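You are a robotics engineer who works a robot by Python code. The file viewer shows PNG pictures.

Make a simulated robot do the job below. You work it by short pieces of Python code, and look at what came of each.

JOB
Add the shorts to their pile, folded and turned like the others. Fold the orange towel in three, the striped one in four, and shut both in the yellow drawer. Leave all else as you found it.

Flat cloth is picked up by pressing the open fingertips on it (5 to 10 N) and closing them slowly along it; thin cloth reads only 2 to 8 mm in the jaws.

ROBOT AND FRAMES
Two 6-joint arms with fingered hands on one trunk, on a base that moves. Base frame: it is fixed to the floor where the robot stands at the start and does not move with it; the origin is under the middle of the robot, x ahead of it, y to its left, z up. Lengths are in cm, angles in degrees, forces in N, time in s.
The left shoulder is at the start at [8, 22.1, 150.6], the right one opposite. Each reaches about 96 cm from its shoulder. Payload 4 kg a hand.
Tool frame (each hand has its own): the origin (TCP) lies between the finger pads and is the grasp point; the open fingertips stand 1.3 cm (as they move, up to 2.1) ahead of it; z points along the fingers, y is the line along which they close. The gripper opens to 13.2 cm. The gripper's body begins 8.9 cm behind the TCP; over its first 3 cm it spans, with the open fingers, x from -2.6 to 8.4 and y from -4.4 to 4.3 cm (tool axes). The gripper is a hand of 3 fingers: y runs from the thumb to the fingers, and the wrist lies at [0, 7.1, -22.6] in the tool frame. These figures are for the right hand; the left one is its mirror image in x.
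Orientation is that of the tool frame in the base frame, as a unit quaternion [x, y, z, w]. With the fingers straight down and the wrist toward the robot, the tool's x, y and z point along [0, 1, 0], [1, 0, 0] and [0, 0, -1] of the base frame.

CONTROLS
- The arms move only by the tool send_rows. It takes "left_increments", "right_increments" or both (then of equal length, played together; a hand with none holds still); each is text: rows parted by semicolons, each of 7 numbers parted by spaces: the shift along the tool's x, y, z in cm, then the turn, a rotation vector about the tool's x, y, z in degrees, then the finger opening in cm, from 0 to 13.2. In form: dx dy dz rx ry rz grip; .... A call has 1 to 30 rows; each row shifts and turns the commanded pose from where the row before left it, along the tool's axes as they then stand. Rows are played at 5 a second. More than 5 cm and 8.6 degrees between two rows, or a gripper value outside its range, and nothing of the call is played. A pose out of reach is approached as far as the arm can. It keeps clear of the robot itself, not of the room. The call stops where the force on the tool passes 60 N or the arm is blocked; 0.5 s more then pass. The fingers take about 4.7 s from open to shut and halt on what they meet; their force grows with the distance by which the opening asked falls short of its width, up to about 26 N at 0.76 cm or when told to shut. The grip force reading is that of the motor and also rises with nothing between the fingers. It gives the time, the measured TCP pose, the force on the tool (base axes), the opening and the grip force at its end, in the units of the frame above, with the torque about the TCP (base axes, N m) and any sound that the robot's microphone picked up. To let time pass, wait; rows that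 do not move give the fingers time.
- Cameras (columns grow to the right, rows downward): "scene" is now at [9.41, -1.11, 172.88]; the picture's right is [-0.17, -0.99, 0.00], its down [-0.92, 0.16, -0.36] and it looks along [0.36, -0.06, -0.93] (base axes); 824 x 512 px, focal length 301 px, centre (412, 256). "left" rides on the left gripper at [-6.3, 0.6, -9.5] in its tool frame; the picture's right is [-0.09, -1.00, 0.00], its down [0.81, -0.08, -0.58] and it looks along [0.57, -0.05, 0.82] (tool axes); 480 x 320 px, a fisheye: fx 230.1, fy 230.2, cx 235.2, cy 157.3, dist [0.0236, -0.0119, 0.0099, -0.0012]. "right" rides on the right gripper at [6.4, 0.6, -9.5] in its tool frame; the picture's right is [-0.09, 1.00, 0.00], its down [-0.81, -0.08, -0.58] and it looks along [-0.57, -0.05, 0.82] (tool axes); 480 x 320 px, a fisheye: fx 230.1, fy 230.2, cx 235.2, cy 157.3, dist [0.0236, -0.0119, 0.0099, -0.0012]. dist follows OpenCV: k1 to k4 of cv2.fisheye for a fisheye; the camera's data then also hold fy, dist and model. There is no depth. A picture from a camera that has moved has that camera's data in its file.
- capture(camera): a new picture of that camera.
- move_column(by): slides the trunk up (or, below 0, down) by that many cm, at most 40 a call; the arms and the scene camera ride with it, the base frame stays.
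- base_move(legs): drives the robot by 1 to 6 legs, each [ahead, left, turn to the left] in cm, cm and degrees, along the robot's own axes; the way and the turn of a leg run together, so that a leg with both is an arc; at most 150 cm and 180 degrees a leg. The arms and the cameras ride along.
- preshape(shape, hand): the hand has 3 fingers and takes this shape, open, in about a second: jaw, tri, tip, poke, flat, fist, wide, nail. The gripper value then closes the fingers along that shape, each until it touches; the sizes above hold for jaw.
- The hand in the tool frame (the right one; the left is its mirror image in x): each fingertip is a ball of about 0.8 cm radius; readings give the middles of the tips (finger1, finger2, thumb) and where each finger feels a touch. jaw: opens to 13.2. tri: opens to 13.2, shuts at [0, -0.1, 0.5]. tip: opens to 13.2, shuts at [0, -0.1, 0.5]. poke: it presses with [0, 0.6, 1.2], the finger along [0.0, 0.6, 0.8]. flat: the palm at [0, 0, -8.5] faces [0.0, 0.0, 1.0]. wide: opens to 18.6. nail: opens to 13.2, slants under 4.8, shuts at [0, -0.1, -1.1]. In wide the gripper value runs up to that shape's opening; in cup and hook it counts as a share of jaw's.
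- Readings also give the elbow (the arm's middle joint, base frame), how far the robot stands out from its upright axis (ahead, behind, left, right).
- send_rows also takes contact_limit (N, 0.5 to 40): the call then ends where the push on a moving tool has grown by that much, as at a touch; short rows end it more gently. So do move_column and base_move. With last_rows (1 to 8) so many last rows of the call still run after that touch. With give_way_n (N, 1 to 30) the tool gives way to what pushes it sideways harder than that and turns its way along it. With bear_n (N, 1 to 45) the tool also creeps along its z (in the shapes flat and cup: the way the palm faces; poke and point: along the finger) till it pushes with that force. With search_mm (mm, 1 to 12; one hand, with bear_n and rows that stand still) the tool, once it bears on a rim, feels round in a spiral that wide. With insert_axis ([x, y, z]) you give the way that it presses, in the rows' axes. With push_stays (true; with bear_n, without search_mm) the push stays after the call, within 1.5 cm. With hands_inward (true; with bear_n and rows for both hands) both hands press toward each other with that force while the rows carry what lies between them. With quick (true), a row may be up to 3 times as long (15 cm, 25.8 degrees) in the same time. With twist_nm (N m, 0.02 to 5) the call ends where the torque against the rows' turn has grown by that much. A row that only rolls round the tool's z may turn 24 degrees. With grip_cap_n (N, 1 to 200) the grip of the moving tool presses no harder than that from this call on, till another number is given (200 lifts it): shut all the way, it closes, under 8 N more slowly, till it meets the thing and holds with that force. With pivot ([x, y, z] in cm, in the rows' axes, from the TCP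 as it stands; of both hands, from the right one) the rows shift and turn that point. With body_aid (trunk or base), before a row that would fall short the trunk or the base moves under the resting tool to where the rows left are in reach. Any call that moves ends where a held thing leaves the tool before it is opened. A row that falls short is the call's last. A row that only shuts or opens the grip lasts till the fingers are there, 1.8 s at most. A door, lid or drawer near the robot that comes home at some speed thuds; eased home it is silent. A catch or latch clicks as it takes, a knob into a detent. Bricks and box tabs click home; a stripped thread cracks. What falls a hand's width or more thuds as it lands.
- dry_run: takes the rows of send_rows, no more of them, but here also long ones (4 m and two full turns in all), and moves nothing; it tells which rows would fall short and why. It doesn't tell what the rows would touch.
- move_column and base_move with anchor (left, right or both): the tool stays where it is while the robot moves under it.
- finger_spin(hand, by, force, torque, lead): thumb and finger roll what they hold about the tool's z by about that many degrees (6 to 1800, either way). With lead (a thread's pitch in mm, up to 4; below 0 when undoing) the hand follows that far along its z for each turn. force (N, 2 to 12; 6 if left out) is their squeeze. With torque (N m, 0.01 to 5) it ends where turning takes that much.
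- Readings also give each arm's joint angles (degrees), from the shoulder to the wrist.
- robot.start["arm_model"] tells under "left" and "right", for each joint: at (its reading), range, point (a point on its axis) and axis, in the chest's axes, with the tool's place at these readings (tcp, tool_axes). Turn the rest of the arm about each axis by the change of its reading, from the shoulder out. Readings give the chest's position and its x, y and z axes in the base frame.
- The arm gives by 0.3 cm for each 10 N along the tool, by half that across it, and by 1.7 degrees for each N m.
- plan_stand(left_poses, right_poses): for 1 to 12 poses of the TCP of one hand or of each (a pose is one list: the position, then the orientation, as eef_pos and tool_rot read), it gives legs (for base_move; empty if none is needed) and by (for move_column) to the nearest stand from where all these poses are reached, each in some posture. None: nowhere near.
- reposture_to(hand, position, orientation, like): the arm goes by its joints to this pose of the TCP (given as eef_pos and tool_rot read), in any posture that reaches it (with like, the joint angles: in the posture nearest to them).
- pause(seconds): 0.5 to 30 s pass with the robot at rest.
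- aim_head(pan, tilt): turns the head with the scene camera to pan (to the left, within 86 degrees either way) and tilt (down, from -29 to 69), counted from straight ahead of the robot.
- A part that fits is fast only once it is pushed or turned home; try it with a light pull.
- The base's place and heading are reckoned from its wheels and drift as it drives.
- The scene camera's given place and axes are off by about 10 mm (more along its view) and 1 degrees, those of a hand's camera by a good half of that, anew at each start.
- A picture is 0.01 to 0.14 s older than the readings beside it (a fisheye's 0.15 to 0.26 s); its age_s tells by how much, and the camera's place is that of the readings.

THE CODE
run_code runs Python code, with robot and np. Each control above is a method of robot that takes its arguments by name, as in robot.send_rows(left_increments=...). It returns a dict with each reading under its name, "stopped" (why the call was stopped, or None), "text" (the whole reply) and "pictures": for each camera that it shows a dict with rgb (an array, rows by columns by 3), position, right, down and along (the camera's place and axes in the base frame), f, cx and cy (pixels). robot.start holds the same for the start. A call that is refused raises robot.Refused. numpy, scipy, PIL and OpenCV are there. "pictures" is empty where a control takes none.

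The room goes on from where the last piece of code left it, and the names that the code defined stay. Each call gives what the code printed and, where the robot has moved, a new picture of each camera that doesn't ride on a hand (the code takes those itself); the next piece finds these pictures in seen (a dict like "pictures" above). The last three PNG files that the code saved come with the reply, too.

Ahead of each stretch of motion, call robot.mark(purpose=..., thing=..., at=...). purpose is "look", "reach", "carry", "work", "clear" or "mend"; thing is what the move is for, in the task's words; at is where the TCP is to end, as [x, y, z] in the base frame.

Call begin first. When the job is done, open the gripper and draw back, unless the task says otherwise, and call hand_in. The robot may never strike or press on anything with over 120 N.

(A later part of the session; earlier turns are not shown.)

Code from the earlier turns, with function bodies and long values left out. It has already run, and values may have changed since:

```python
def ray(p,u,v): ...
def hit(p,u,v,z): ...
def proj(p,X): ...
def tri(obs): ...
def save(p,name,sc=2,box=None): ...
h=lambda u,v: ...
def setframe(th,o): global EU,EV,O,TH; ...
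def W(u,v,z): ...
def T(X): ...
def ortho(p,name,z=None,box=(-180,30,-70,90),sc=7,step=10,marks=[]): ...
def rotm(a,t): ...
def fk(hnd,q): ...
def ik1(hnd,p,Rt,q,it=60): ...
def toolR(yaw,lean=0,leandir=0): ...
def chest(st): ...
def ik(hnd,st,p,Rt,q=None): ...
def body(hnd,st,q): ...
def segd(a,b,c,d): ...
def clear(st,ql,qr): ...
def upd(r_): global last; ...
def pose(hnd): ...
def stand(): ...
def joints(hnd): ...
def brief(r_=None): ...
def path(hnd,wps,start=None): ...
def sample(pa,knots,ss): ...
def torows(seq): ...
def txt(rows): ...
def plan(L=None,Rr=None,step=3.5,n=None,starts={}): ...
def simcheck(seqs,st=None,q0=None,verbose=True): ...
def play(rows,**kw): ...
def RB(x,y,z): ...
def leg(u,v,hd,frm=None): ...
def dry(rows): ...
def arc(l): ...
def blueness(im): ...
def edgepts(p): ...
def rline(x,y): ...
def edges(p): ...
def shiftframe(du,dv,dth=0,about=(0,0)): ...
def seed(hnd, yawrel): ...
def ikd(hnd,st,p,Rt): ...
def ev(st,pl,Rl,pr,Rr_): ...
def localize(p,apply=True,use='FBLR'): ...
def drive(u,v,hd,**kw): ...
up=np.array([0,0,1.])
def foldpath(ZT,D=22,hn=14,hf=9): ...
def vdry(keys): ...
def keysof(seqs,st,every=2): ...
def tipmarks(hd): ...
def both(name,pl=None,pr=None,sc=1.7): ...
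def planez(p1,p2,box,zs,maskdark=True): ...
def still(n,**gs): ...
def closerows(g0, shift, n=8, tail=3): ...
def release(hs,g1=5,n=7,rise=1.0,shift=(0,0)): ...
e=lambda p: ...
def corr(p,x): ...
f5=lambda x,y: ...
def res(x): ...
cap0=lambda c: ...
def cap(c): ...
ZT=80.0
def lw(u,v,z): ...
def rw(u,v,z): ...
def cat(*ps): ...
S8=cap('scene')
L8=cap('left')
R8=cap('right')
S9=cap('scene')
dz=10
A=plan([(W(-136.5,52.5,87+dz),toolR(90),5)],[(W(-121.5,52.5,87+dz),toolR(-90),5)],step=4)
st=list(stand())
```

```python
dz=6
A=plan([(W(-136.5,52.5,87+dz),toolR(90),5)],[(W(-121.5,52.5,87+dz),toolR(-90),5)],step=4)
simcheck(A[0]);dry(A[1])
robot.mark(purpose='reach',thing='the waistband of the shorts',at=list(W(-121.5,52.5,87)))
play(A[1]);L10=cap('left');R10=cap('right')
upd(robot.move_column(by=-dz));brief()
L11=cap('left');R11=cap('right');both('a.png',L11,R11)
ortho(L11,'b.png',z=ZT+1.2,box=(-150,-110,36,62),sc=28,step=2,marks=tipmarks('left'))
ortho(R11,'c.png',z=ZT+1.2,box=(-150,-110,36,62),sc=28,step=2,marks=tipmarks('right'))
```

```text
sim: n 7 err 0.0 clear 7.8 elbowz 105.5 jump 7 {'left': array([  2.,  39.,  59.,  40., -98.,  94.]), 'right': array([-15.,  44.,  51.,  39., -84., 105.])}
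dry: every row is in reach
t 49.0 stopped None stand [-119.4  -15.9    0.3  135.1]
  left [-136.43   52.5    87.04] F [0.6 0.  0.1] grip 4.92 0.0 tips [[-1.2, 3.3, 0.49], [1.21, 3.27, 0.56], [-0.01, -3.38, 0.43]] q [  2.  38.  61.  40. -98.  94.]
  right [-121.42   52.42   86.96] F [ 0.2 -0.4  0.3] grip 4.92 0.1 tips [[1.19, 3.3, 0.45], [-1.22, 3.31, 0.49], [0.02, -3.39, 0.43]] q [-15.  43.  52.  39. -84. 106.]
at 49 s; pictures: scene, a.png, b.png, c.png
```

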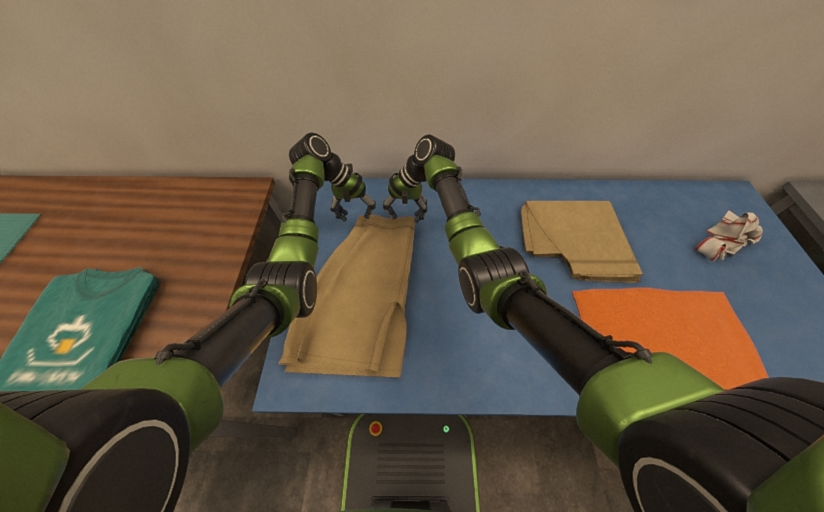

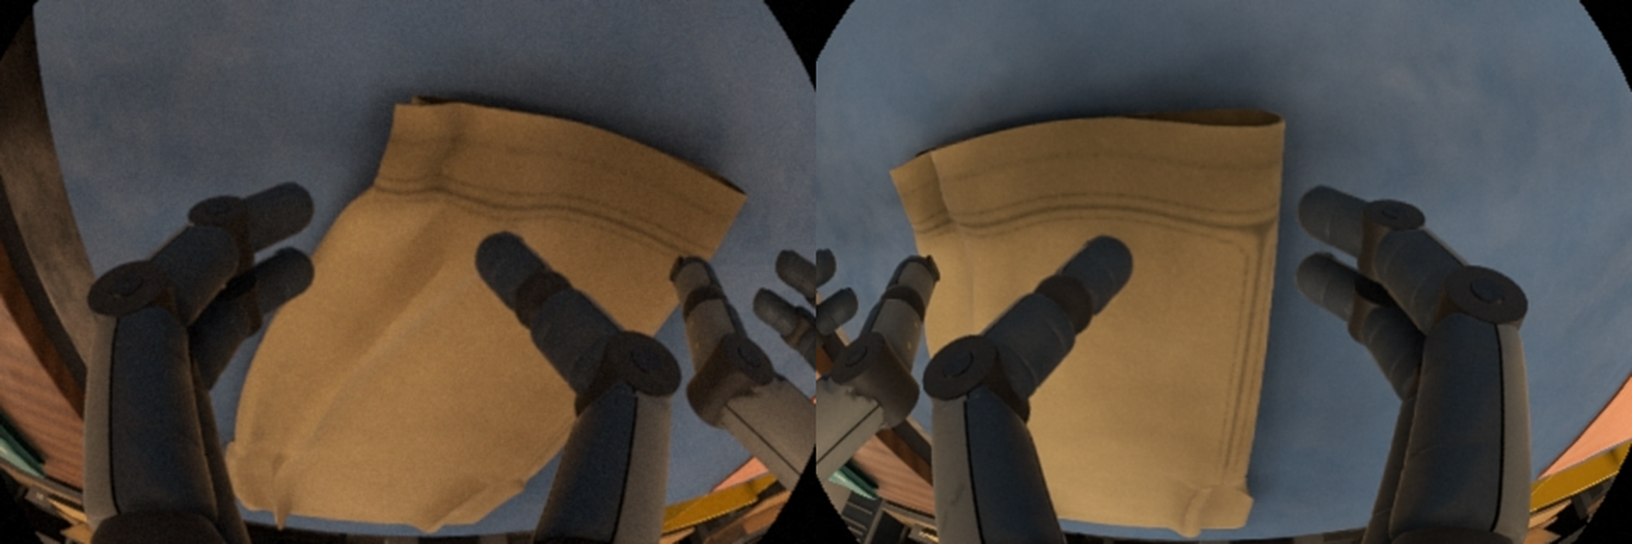

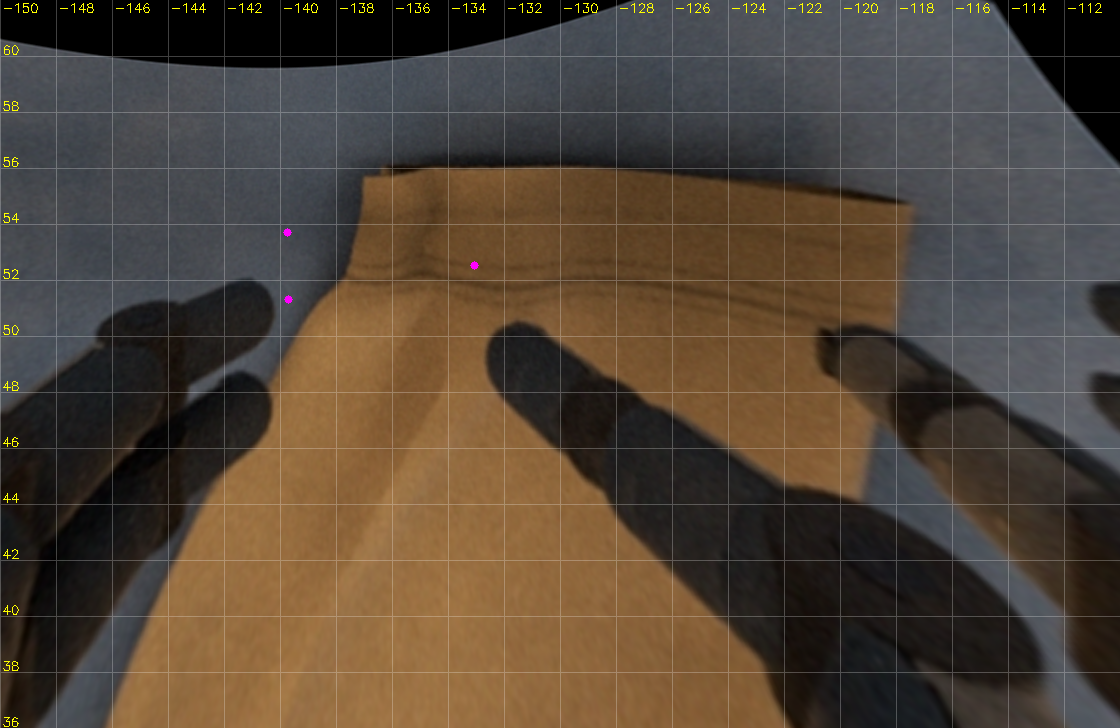

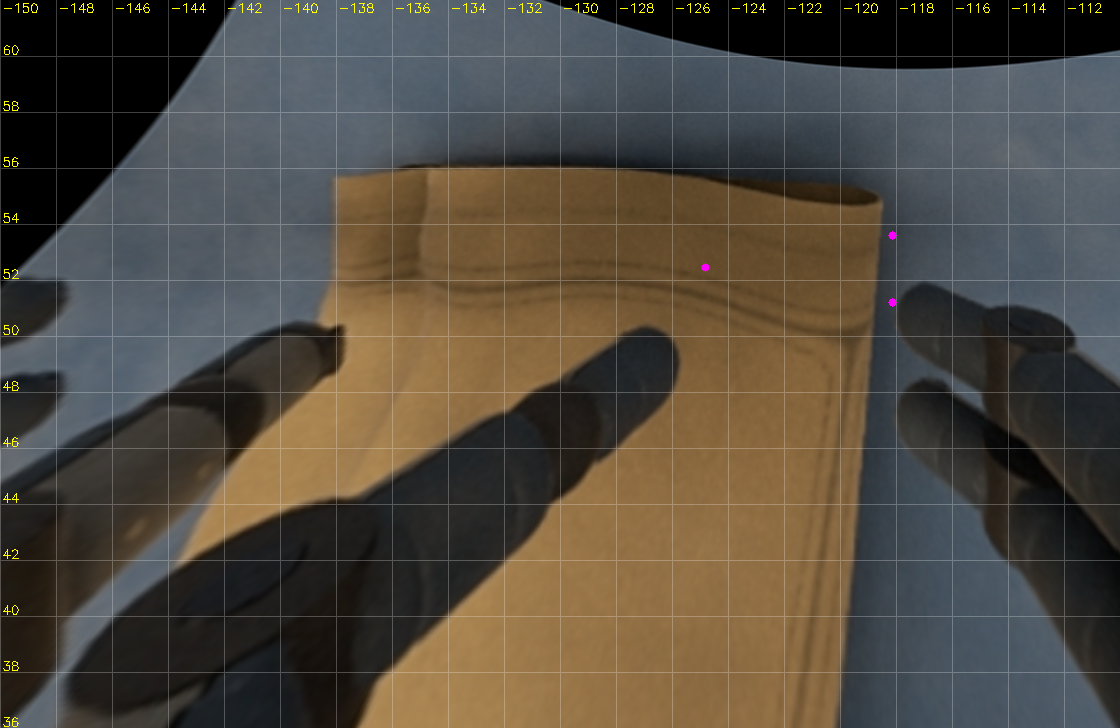

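```python
P_,Rm=pose('left')
def toolhit(p,uv,x):
    d=Rm.T@ray(p,*uv);o_=Rm.T@(p['position']-P_);return (o_+d*(x-o_[0])/d[0]).round(2)
for nm,uv,x in(('thumb knuckle open',(377,217),-.9),('outer edge',(401,217),-.9),('thumb knuckle shut',(348,203),-.9),('outer',(372,203),-.9),('distal open',(318,171),-.8),('finger knuckle open',(75,170),-2.1),('prox low',(392,319),-.8)):
    print(nm,toolhit(L11,uv,x))
S11=cap('scene');save(S11,'a.png',8,(280,125,470,250))
ortho(S11,'b.png',z=83.2,box=(-92,-48,26,68),sc=22,step=2)
print('waist fold',[ (np.round(T(X),1),e) for X,e in [tri([(L11,746/1.7-.5,194/1.7-.5),(R11,(1284-816)/1.7-.5,122/1.7-.5)]),tri([(L11,396/1.7-.5,105/1.7-.5),(R11,(890-816)/1.7-.5,173/1.7-.5)])]])
```

```text
thumb knuckle open [-0.9  -4.91 -4.92]
outer edge [-0.9  -6.12 -4.98]
thumb knuckle shut [-0.9  -3.91 -4.21]
outer [-0.9  -5.03 -4.21]
distal open [-0.8  -3.29 -2.28]
finger knuckle open [-2.1   5.11 -4.91]
prox low [-0.8  -3.94 -8.52]
waist fold [(array([-118.6,   55. ,   82. ]), [array([ 0. , -0.1]), array([0. , 0.2])]), (array([-137. ,   55.8,   82.1]), [array([-0. ,  0.7]), array([-0.1, -0.5])])]
at 49 s; pictures: a.png, b.png
```

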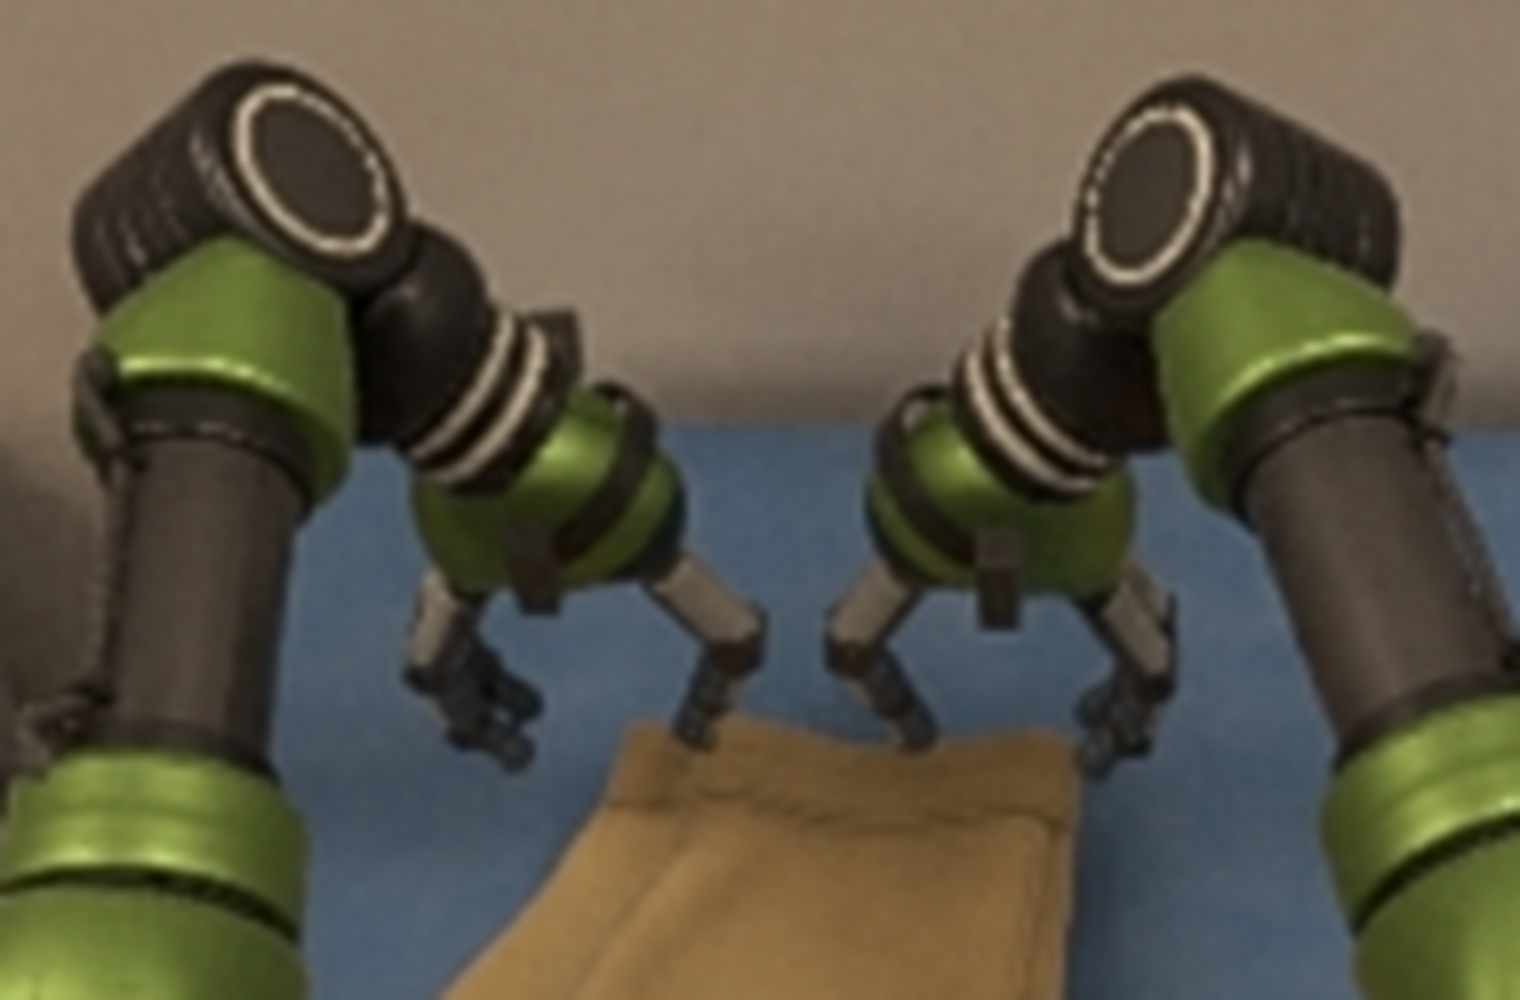

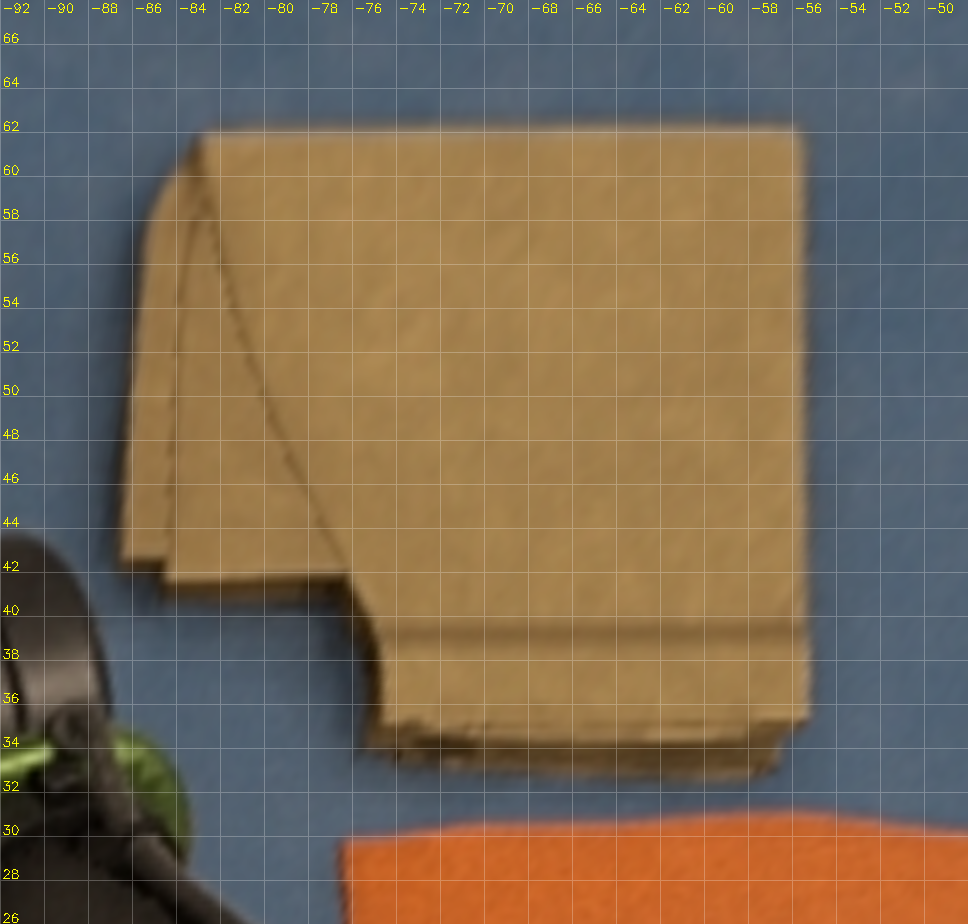

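```python
ortho(S11,'a.png',z=ZT+1.2,box=(-158,-112,2,60),sc=20,step=5)
save(S11,'b.png',8,(270,270,430,390))
```

```text
at 49 s; pictures: a.png, b.png
```

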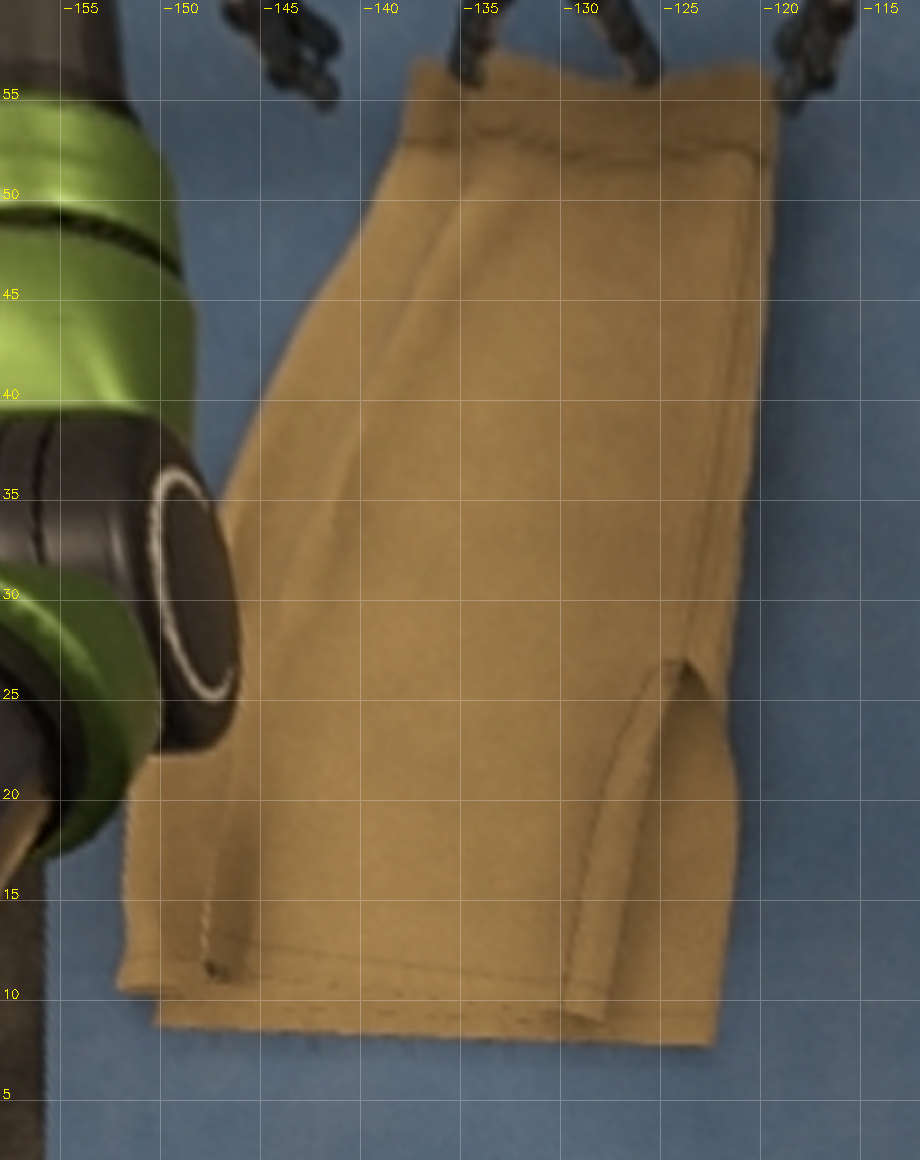

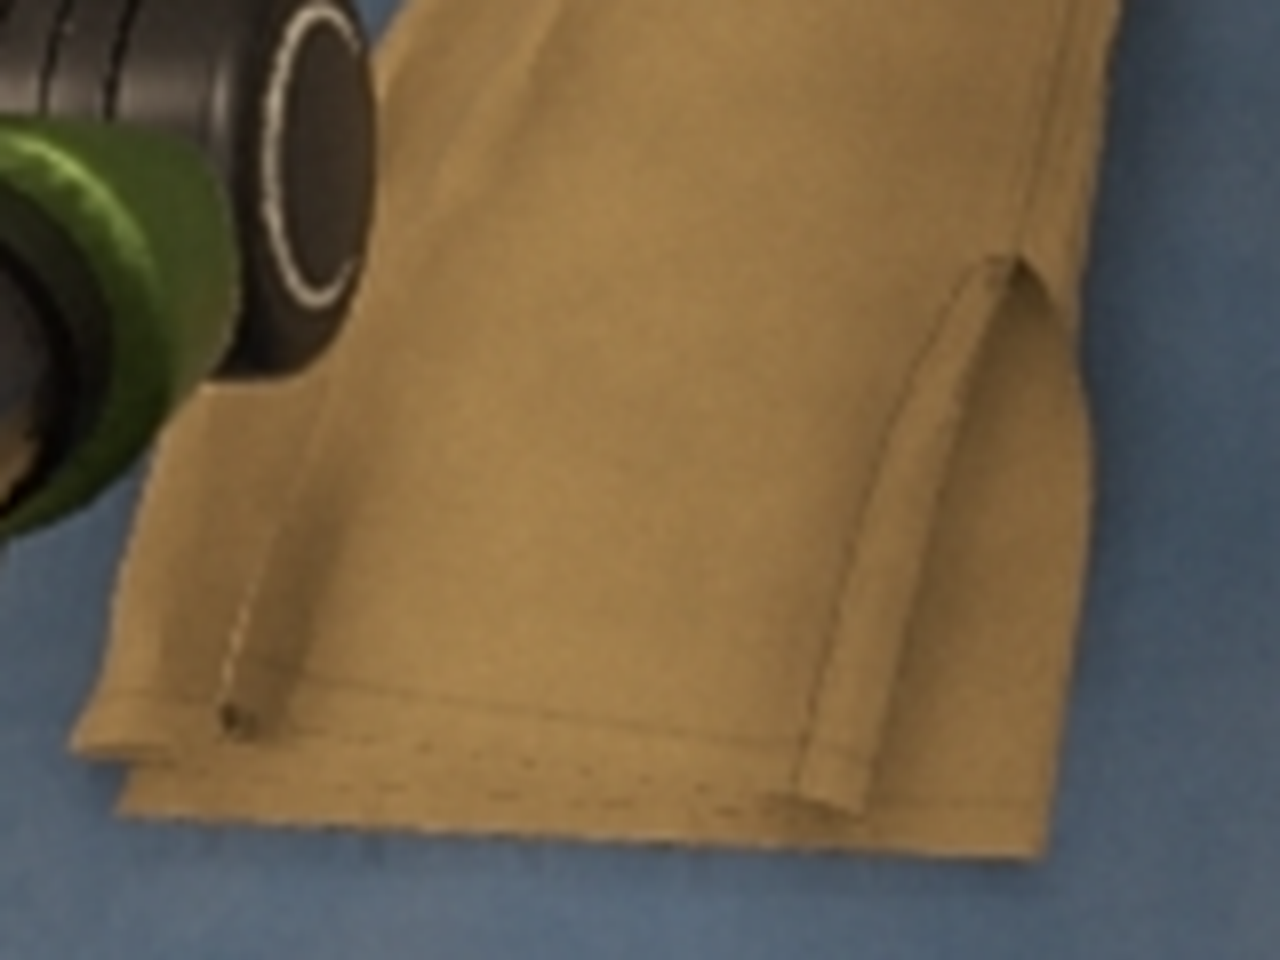

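```python
A=plan(None,[(W(-124,36,88),toolR(-92),4.5),(W(-128.3,17.5,85),toolR(-97),4.5)],step=4.2)
simcheck(A[0]);dry(A[1])
robot.mark(purpose='mend',thing='the top leg of the shorts',at=list(W(-128.3,17.5,82.2)))
play(A[1]);brief();R12=cap('right');save(R12,'a.png');ortho(R12,'b.png',z=81.5,box=(-145,-112,2,28),sc=28,step=2,marks=tipmarks('right'))
```

```text
sim: n 10 err 0.0 clear 7.5 elbowz 97.5 jump 11 {'left': array([  2.,  38.,  61.,  40., -98.,  94.]), 'right': array([-44.,  -4., 117.,  24., -81., 144.])}
dry: every row is in reach
t 51.5 stopped None stand [-119.4  -16.1    0.3  135.1]
  left [-136.44   52.5    87.  ] F [ 0.5 -0.1 -0.1] grip 4.92 0.1 tips [[-1.2, 3.3, 0.49], [1.21, 3.27, 0.56], [-0.01, -3.38, 0.43]] q [  2.  39.  60.  40. -98.  94.]
  right [-128.26   17.59   84.93] F [-0.1  0.1  0. ] grip 4.44 0.0 tips [[1.18, 3.19, 0.49], [-1.25, 3.12, 0.56], [-0.03, -3.13, 0.45]] q [-44.  -4. 117.  24. -81. 144.]
  > right joints allow a turn about the tool's z of: [20.0, -60.0]
at 52 s; pictures: scene, a.png, b.png
```

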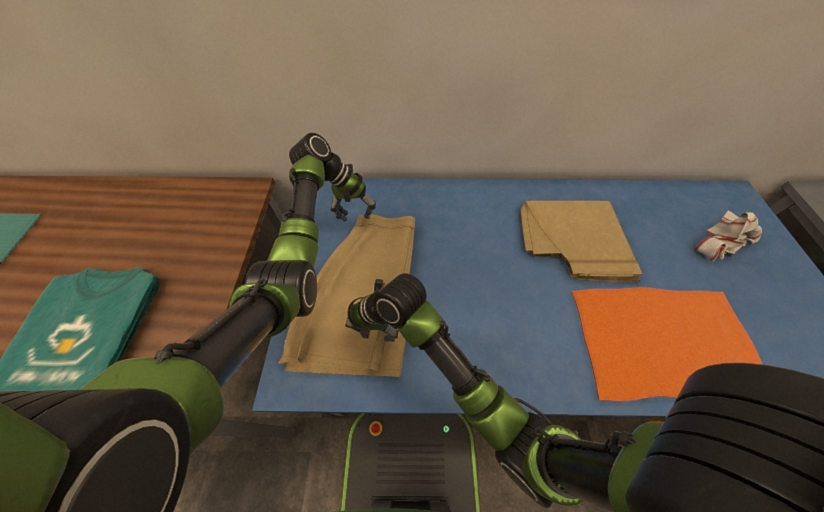

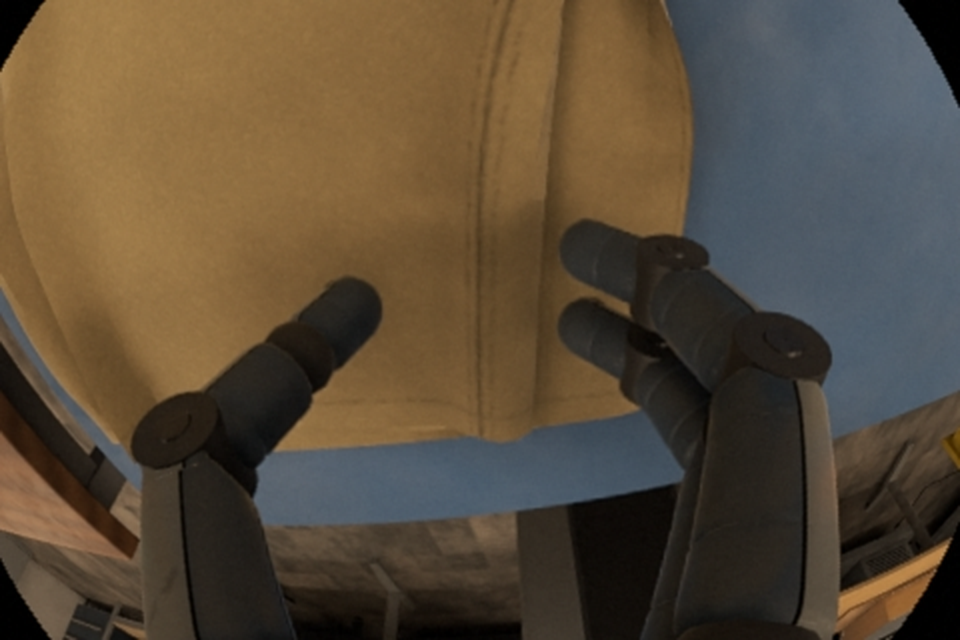

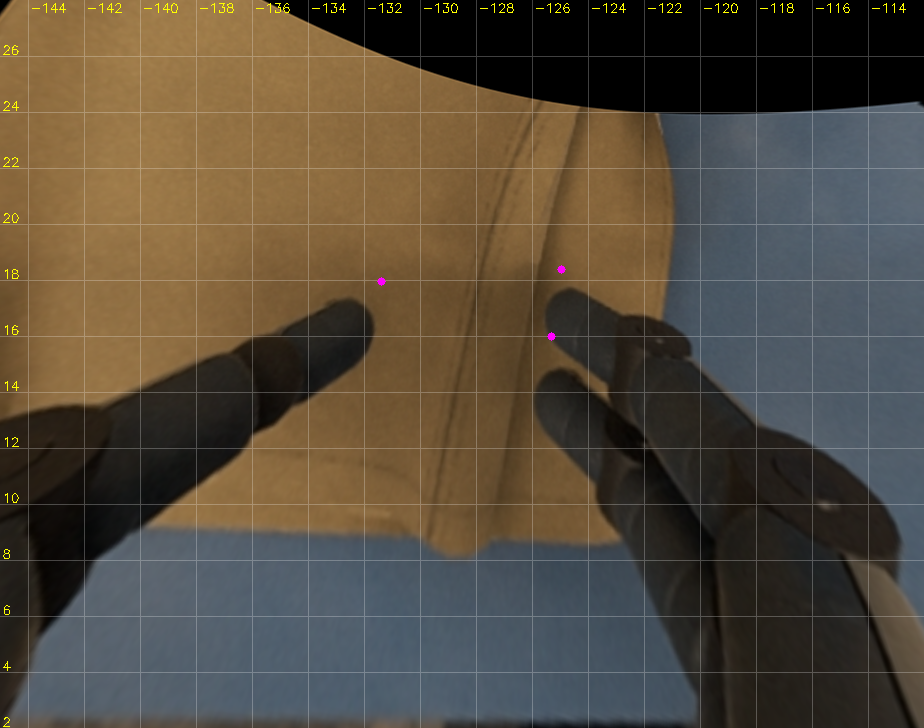

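```python
A=plan(None,[(W(-127.4,17.4,82.1),toolR(-99),4.4)],n=3)
play({'right':A[1]['right']+closerows(4.4,0,n=8,tail=2)});brief();save(cap('right'),'a.png')
```

```text
t 55.3 stopped None stand [-119.4  -16.1    0.3  135.1]
  left [-136.44   52.51   87.  ] F [ 0.5 -0.1  0. ] grip 4.92 0.0 tips [[-1.2, 3.3, 0.49], [1.21, 3.27, 0.56], [-0.01, -3.38, 0.43]] q [  2.  39.  60.  40. -98.  94.]
  right [-127.38   17.3    82.1 ] F [0.4 0.4 0.7] grip 0.92 25.8 tips [[1.21, 0.72, 0.32], [-1.25, 0.64, 0.27], [0.05, -0.36, -0.14]] q [-43.  -6. 115.  24. -76. 144.]
  > right joints allow a turn about the tool's z of: [20.0, -60.0]
at 55 s; pictures: scene, a.png
```

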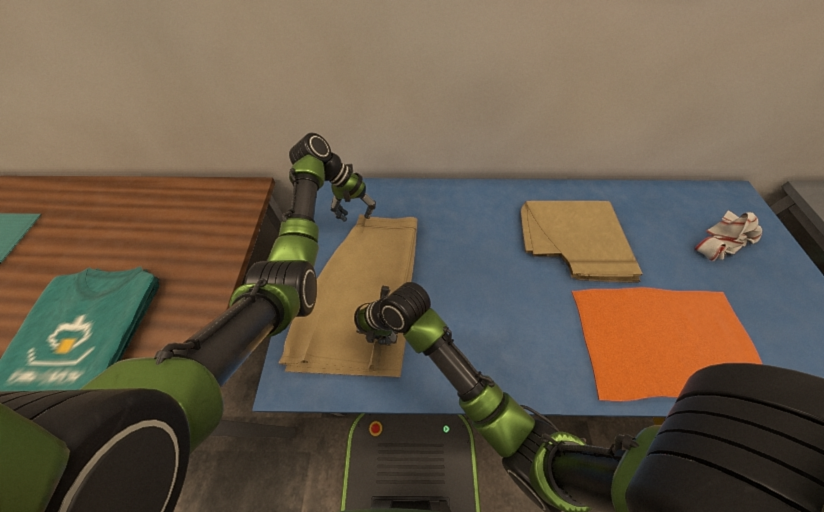

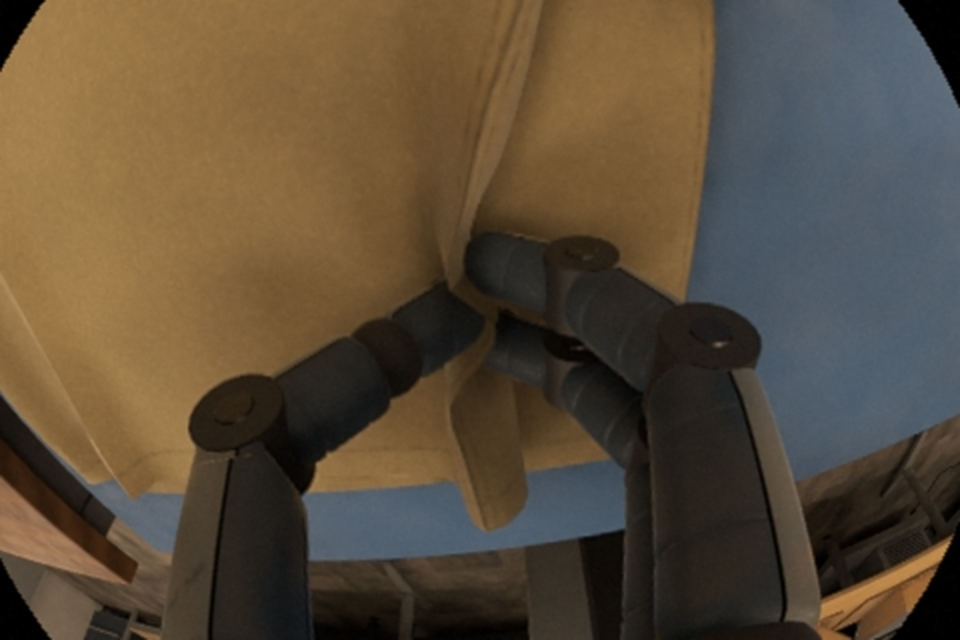

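```python
A=plan(None,[(W(-126,17.2,84.5),toolR(-97),0),(W(-123.2,16.8,83),toolR(-94),0)],step=1.5)
robot.mark(purpose='mend',thing='the top leg of the shorts',at=list(W(-123.2,16.8,83)))
play(A[1]);brief();save(cap('right'),'a.png');S13=cap('scene');ortho(S13,'b.png',z=ZT+1.2,box=(-158,-112,2,60),sc=20,step=5)
```

```text
t 57.6 stopped None stand [-119.4  -16.1    0.3  135.1]
  left [-136.44   52.51   87.01] F [ 0.4 -0.1  0.2] grip 4.92 0.0 tips [[-1.2, 3.3, 0.49], [1.21, 3.27, 0.56], [-0.01, -3.38, 0.43]] q [  2.  39.  60.  40. -98.  94.]
  right [-123.32   16.88   83.05] F [-0.1 -0.5  0.2] grip 0.87 25.6 tips [[1.21, 0.72, 0.32], [-1.25, 0.64, 0.27], [0.05, -0.36, -0.14]] q [-38.  -9. 120.  29. -82. 135.]
  > right joints allow a turn about the tool's z of: [30.0, -50.0]
at 58 s; pictures: scene, a.png, b.png
```

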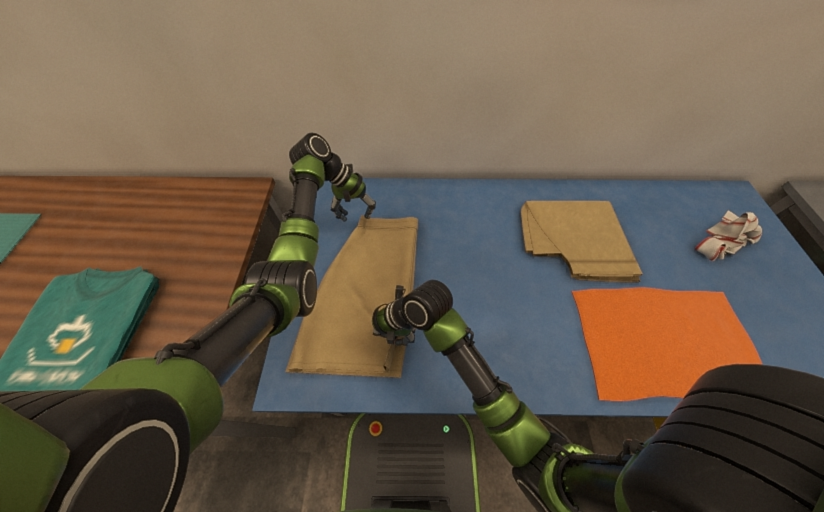

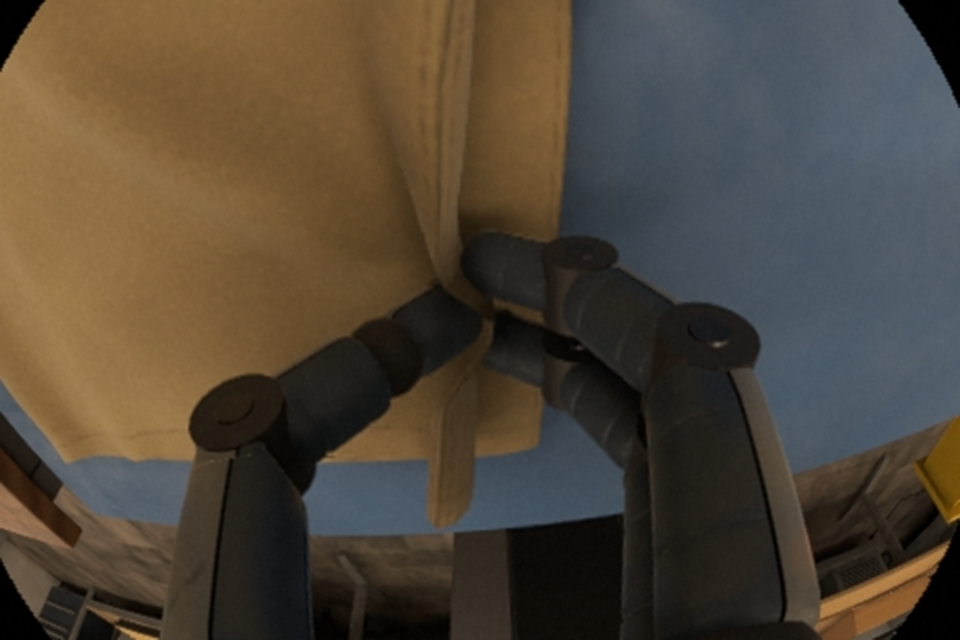

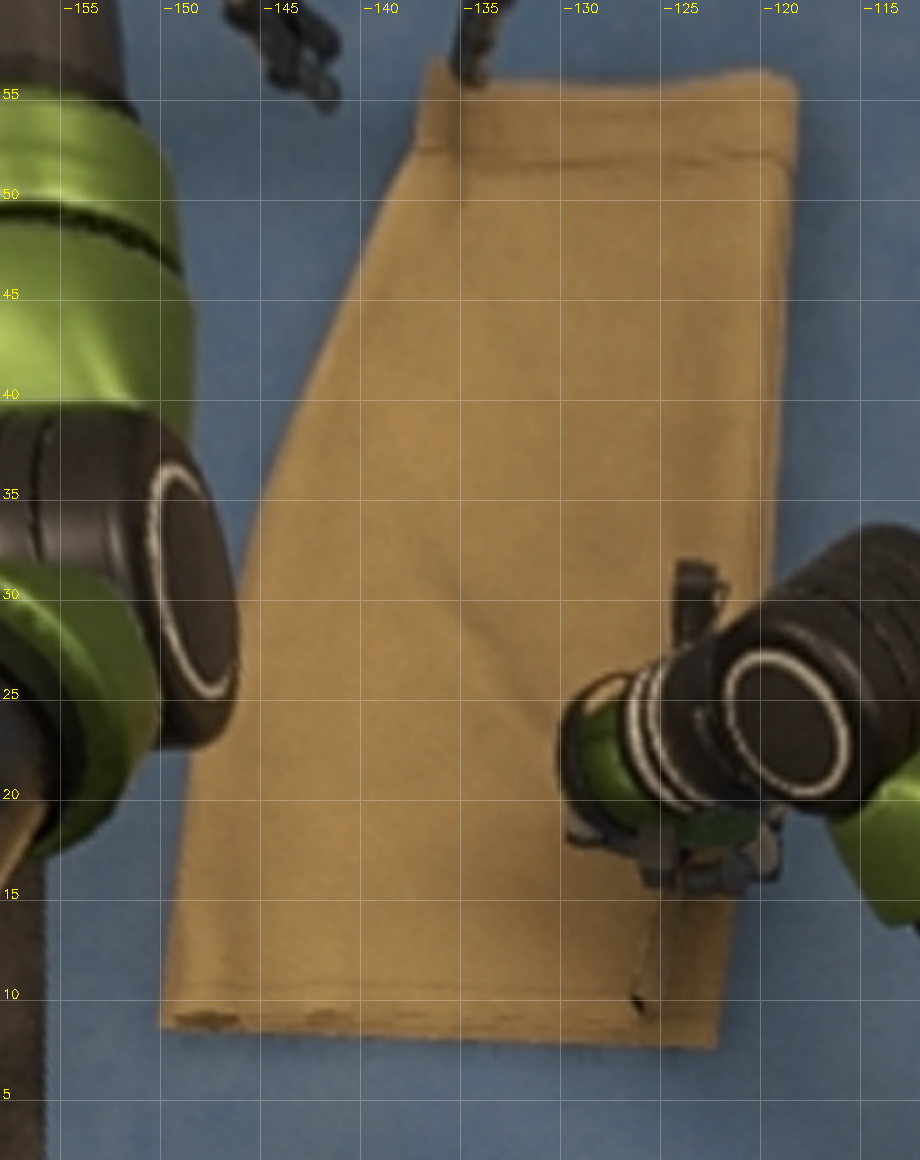

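```python
rr=release(['right'],3.6,5,0.0,(1.6,0))
p,Rm=pose('right');p1=p+1.6*np.r_[EU,0]
B=plan(None,[(p1+3.2*np.r_[EU,0],None,4.5),(p1+4.5*np.r_[EU,0]+3*up+3*np.r_[EV,0],None,4.5),(W(-118,40,87.5),toolR(-92),4.5),(W(-119.3,52,85.5),toolR(-92),4.5)],step=3.0,starts={'right':(p1,Rm,3.6)})
rows={'right':rr['right']+B[1]['right']};dry(rows)
robot.mark(purpose='reach',thing='the waistband of the shorts',at=list(W(-119.3,52,85.5)))
play(rows);brief();L14=cap('left');R14=cap('right');both('a.png',L14,R14);S14=cap('scene');ortho(S14,'b.png',z=ZT+1.2,box=(-158,-112,2,60),sc=20,step=5)
ortho(L14,'c.png',z=ZT+1.2,box=(-150,-110,36,62),sc=28,step=2,marks=tipmarks('left')+tipmarks('right'))
```

```text
dry: every row is in reach
t 62.6 stopped None stand [-119.4  -15.9    0.3  135.1]
  left [-136.45   52.54   86.99] F [ 0.8 -0.2  0.4] grip 4.92 0.1 tips [[-1.2, 3.3, 0.49], [1.21, 3.27, 0.56], [-0.01, -3.38, 0.43]] q [  2.  38.  61.  40. -98.  94.]
  right [-119.3    52.02   85.52] F [ 0.4 -0.8 -0.1] grip 4.32 0.1 tips [[1.17, 3.07, 0.55], [-1.15, 3.02, 0.51], [0.03, -3.07, 0.42]] q [-14.  40.  55.  39. -84. 106.]
  > right joints allow a turn about the tool's z of: [60.0, -40.0]
at 63 s; pictures: scene, a.png, b.png, c.png
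```

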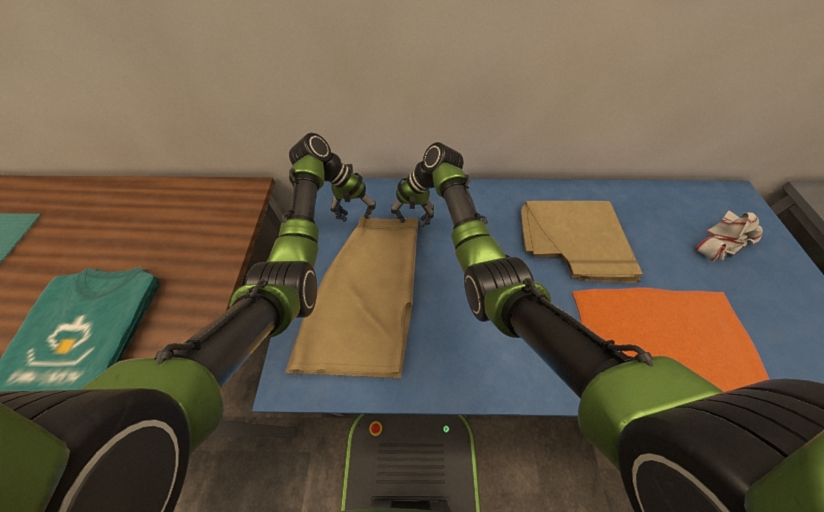

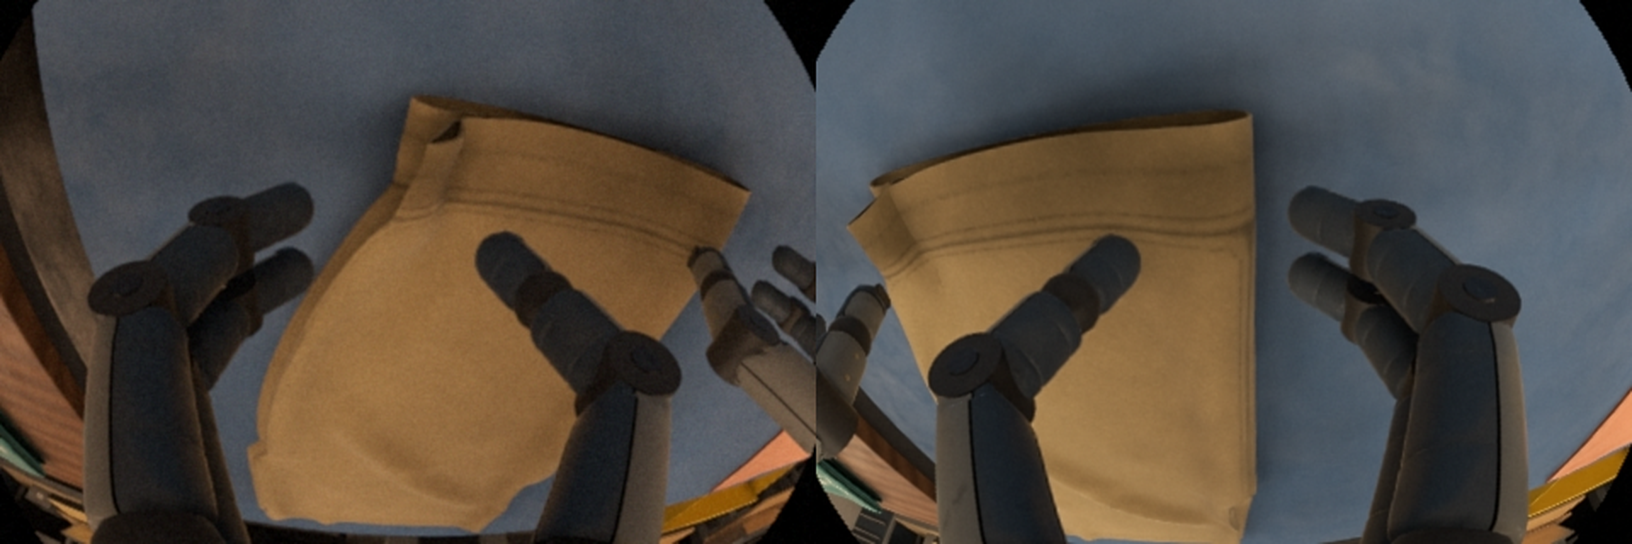

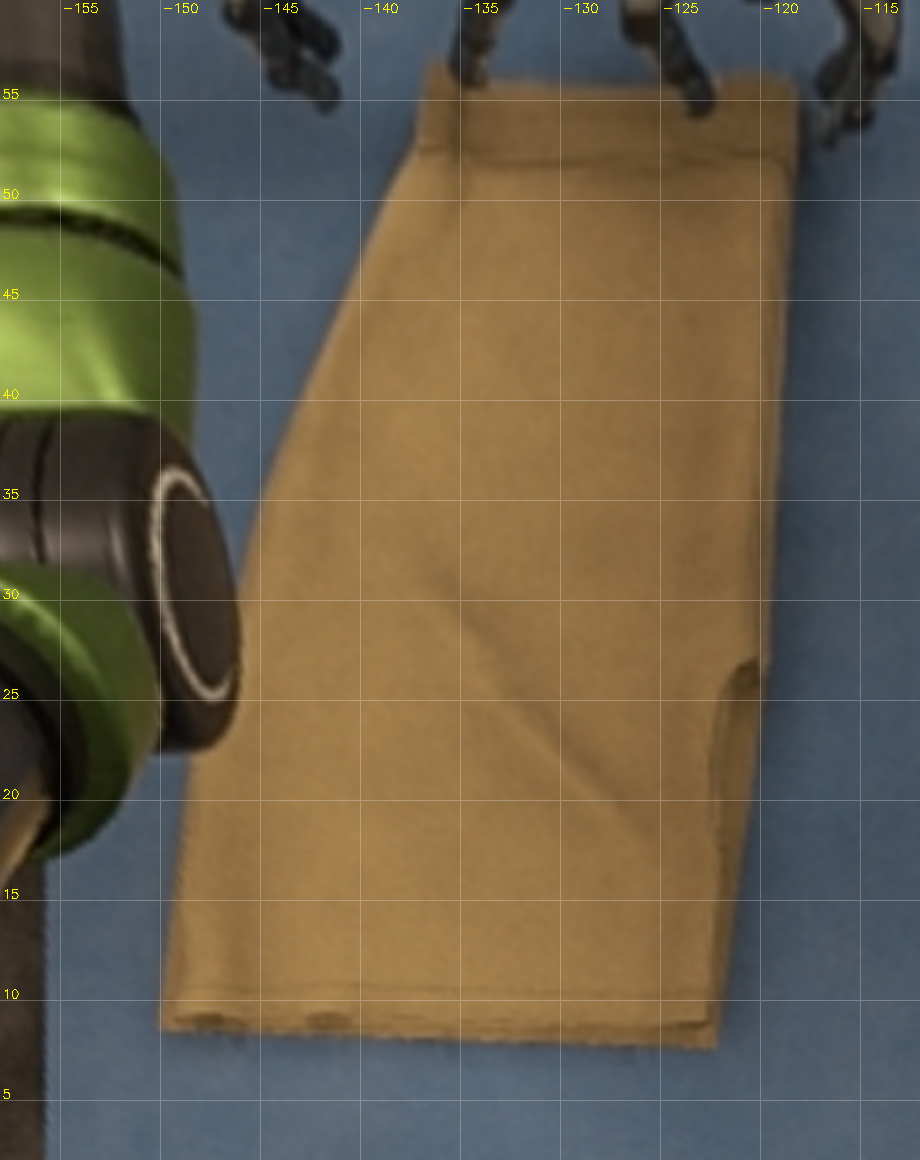

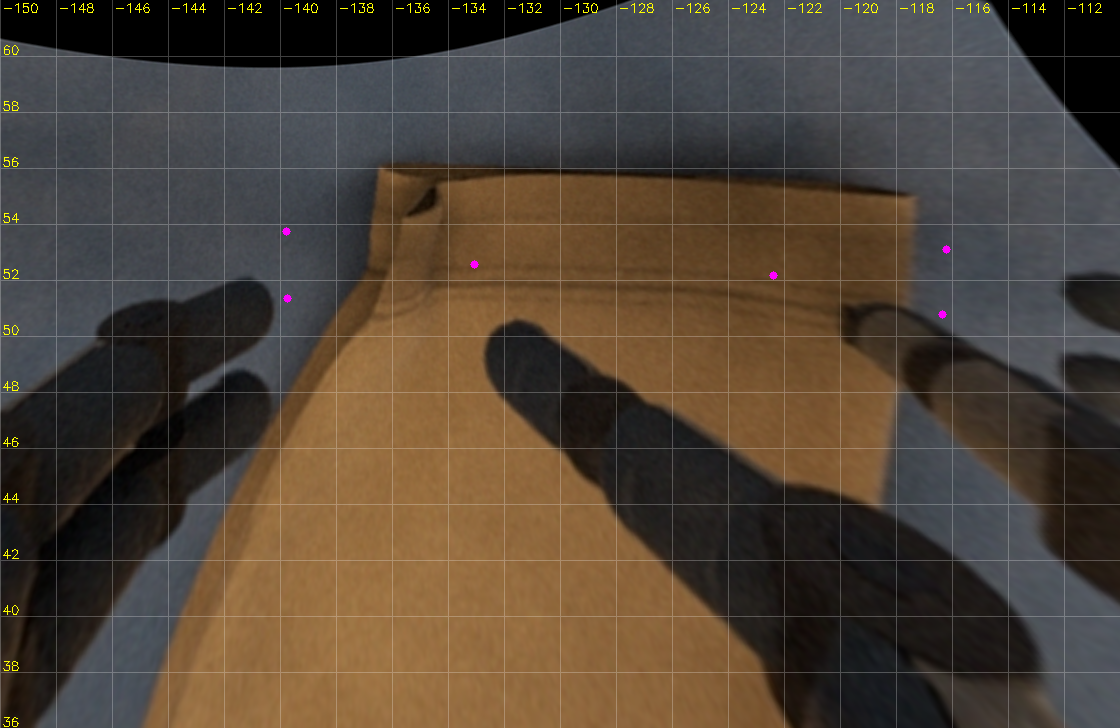

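```python
gl,gr=4.6,4.4
PL=W(-133.0,52.7,83.3);PR=W(-119.3,52.0,83.3)
Rl0,Rr0=toolR(88),toolR(-92)
A=plan([(W(-134.3,52.6,85),Rl0,gl),(PL,Rl0,gl)],[(W(-119.3,52,84.3),Rr0,gr),(PR,Rr0,gr)],step=1.8)
w=simcheck(A[0])
def cross(pl,pr,Dr=30,h1=11.5,ln1=40,ln2=90):
    e=lambda p,dv,z:np.r_[p[:2]+dv*(EV+0.04*EU),z]
    RL=lambda l:toolR(88,l,-2);RR=lambda l:toolR(-92,l,-2)
    a=plan([(e(pl,-2,86.5),RL(ln1*.45),0),(e(pl,-8,80+h1),RL(ln1),0)],[(e(pr,-2,86.5),RR(ln1*.45),0),(e(pr,-8,80+h1),RR(ln1),0)],step=2.6,starts={'left':(pl,RL(0),0),'right':(pr,RR(0),0)})
    sh=np.r_[-Dr*(EV+0.04*EU),0]
    b=plan([(e(pl,-44.5,88),RL((ln1+2*ln2)/3),0),(e(pl,-47.6,83.2),RL(ln2),0)],[(e(pr,-44.5,88),RR((ln1+2*ln2)/3),0),(e(pr,-47.6,83.2),RR(ln2),0)],step=2.8,starts={k:(v[-1][0]+sh,v[-1][1],0) for k,v in a[0].items()})
    return a,b
pl,pr=W(-132.4,52.7,81.8),W(-120.5,52,81.8)
a,b=cross(pl,pr);st=list(stand());w1=simcheck(a[0],st,w[4]);st2=list(st);st2[1]-=30;st2[0]-=1.2;w2=simcheck(b[0],st2,w1[4])
K=keysof(A[0],st,9)[1:]+keysof(a[0],st);print(len(K));vdry(K+keysof(b[0],st2)[1:])
```

```text
sim: n 4 err 0.0 clear 6.7 elbowz 108.3 jump 3 {'left': array([ -2.,  40.,  52.,  40., -92.,  90.]), 'right': array([-14.,  41.,  50.,  39., -80., 103.])}
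sim: n 10 err 0.0 clear 4.9 elbowz 97.9 jump 9 {'left': array([ -2.,   3., 111.,  41., -78.,  80.]), 'right': array([-24.,   7., 107.,  23., -65., 101.])}
sim: n 11 err 0.0 clear 4.9 elbowz 97.4 jump 18 {'left': array([ -2., -21.,  90., 112., -44., -30.]), 'right': array([-42., -13.,  84.,  12.,  19.,  79.])}
7
dry: every row is in reach
at 63 s; pictures: scene
```

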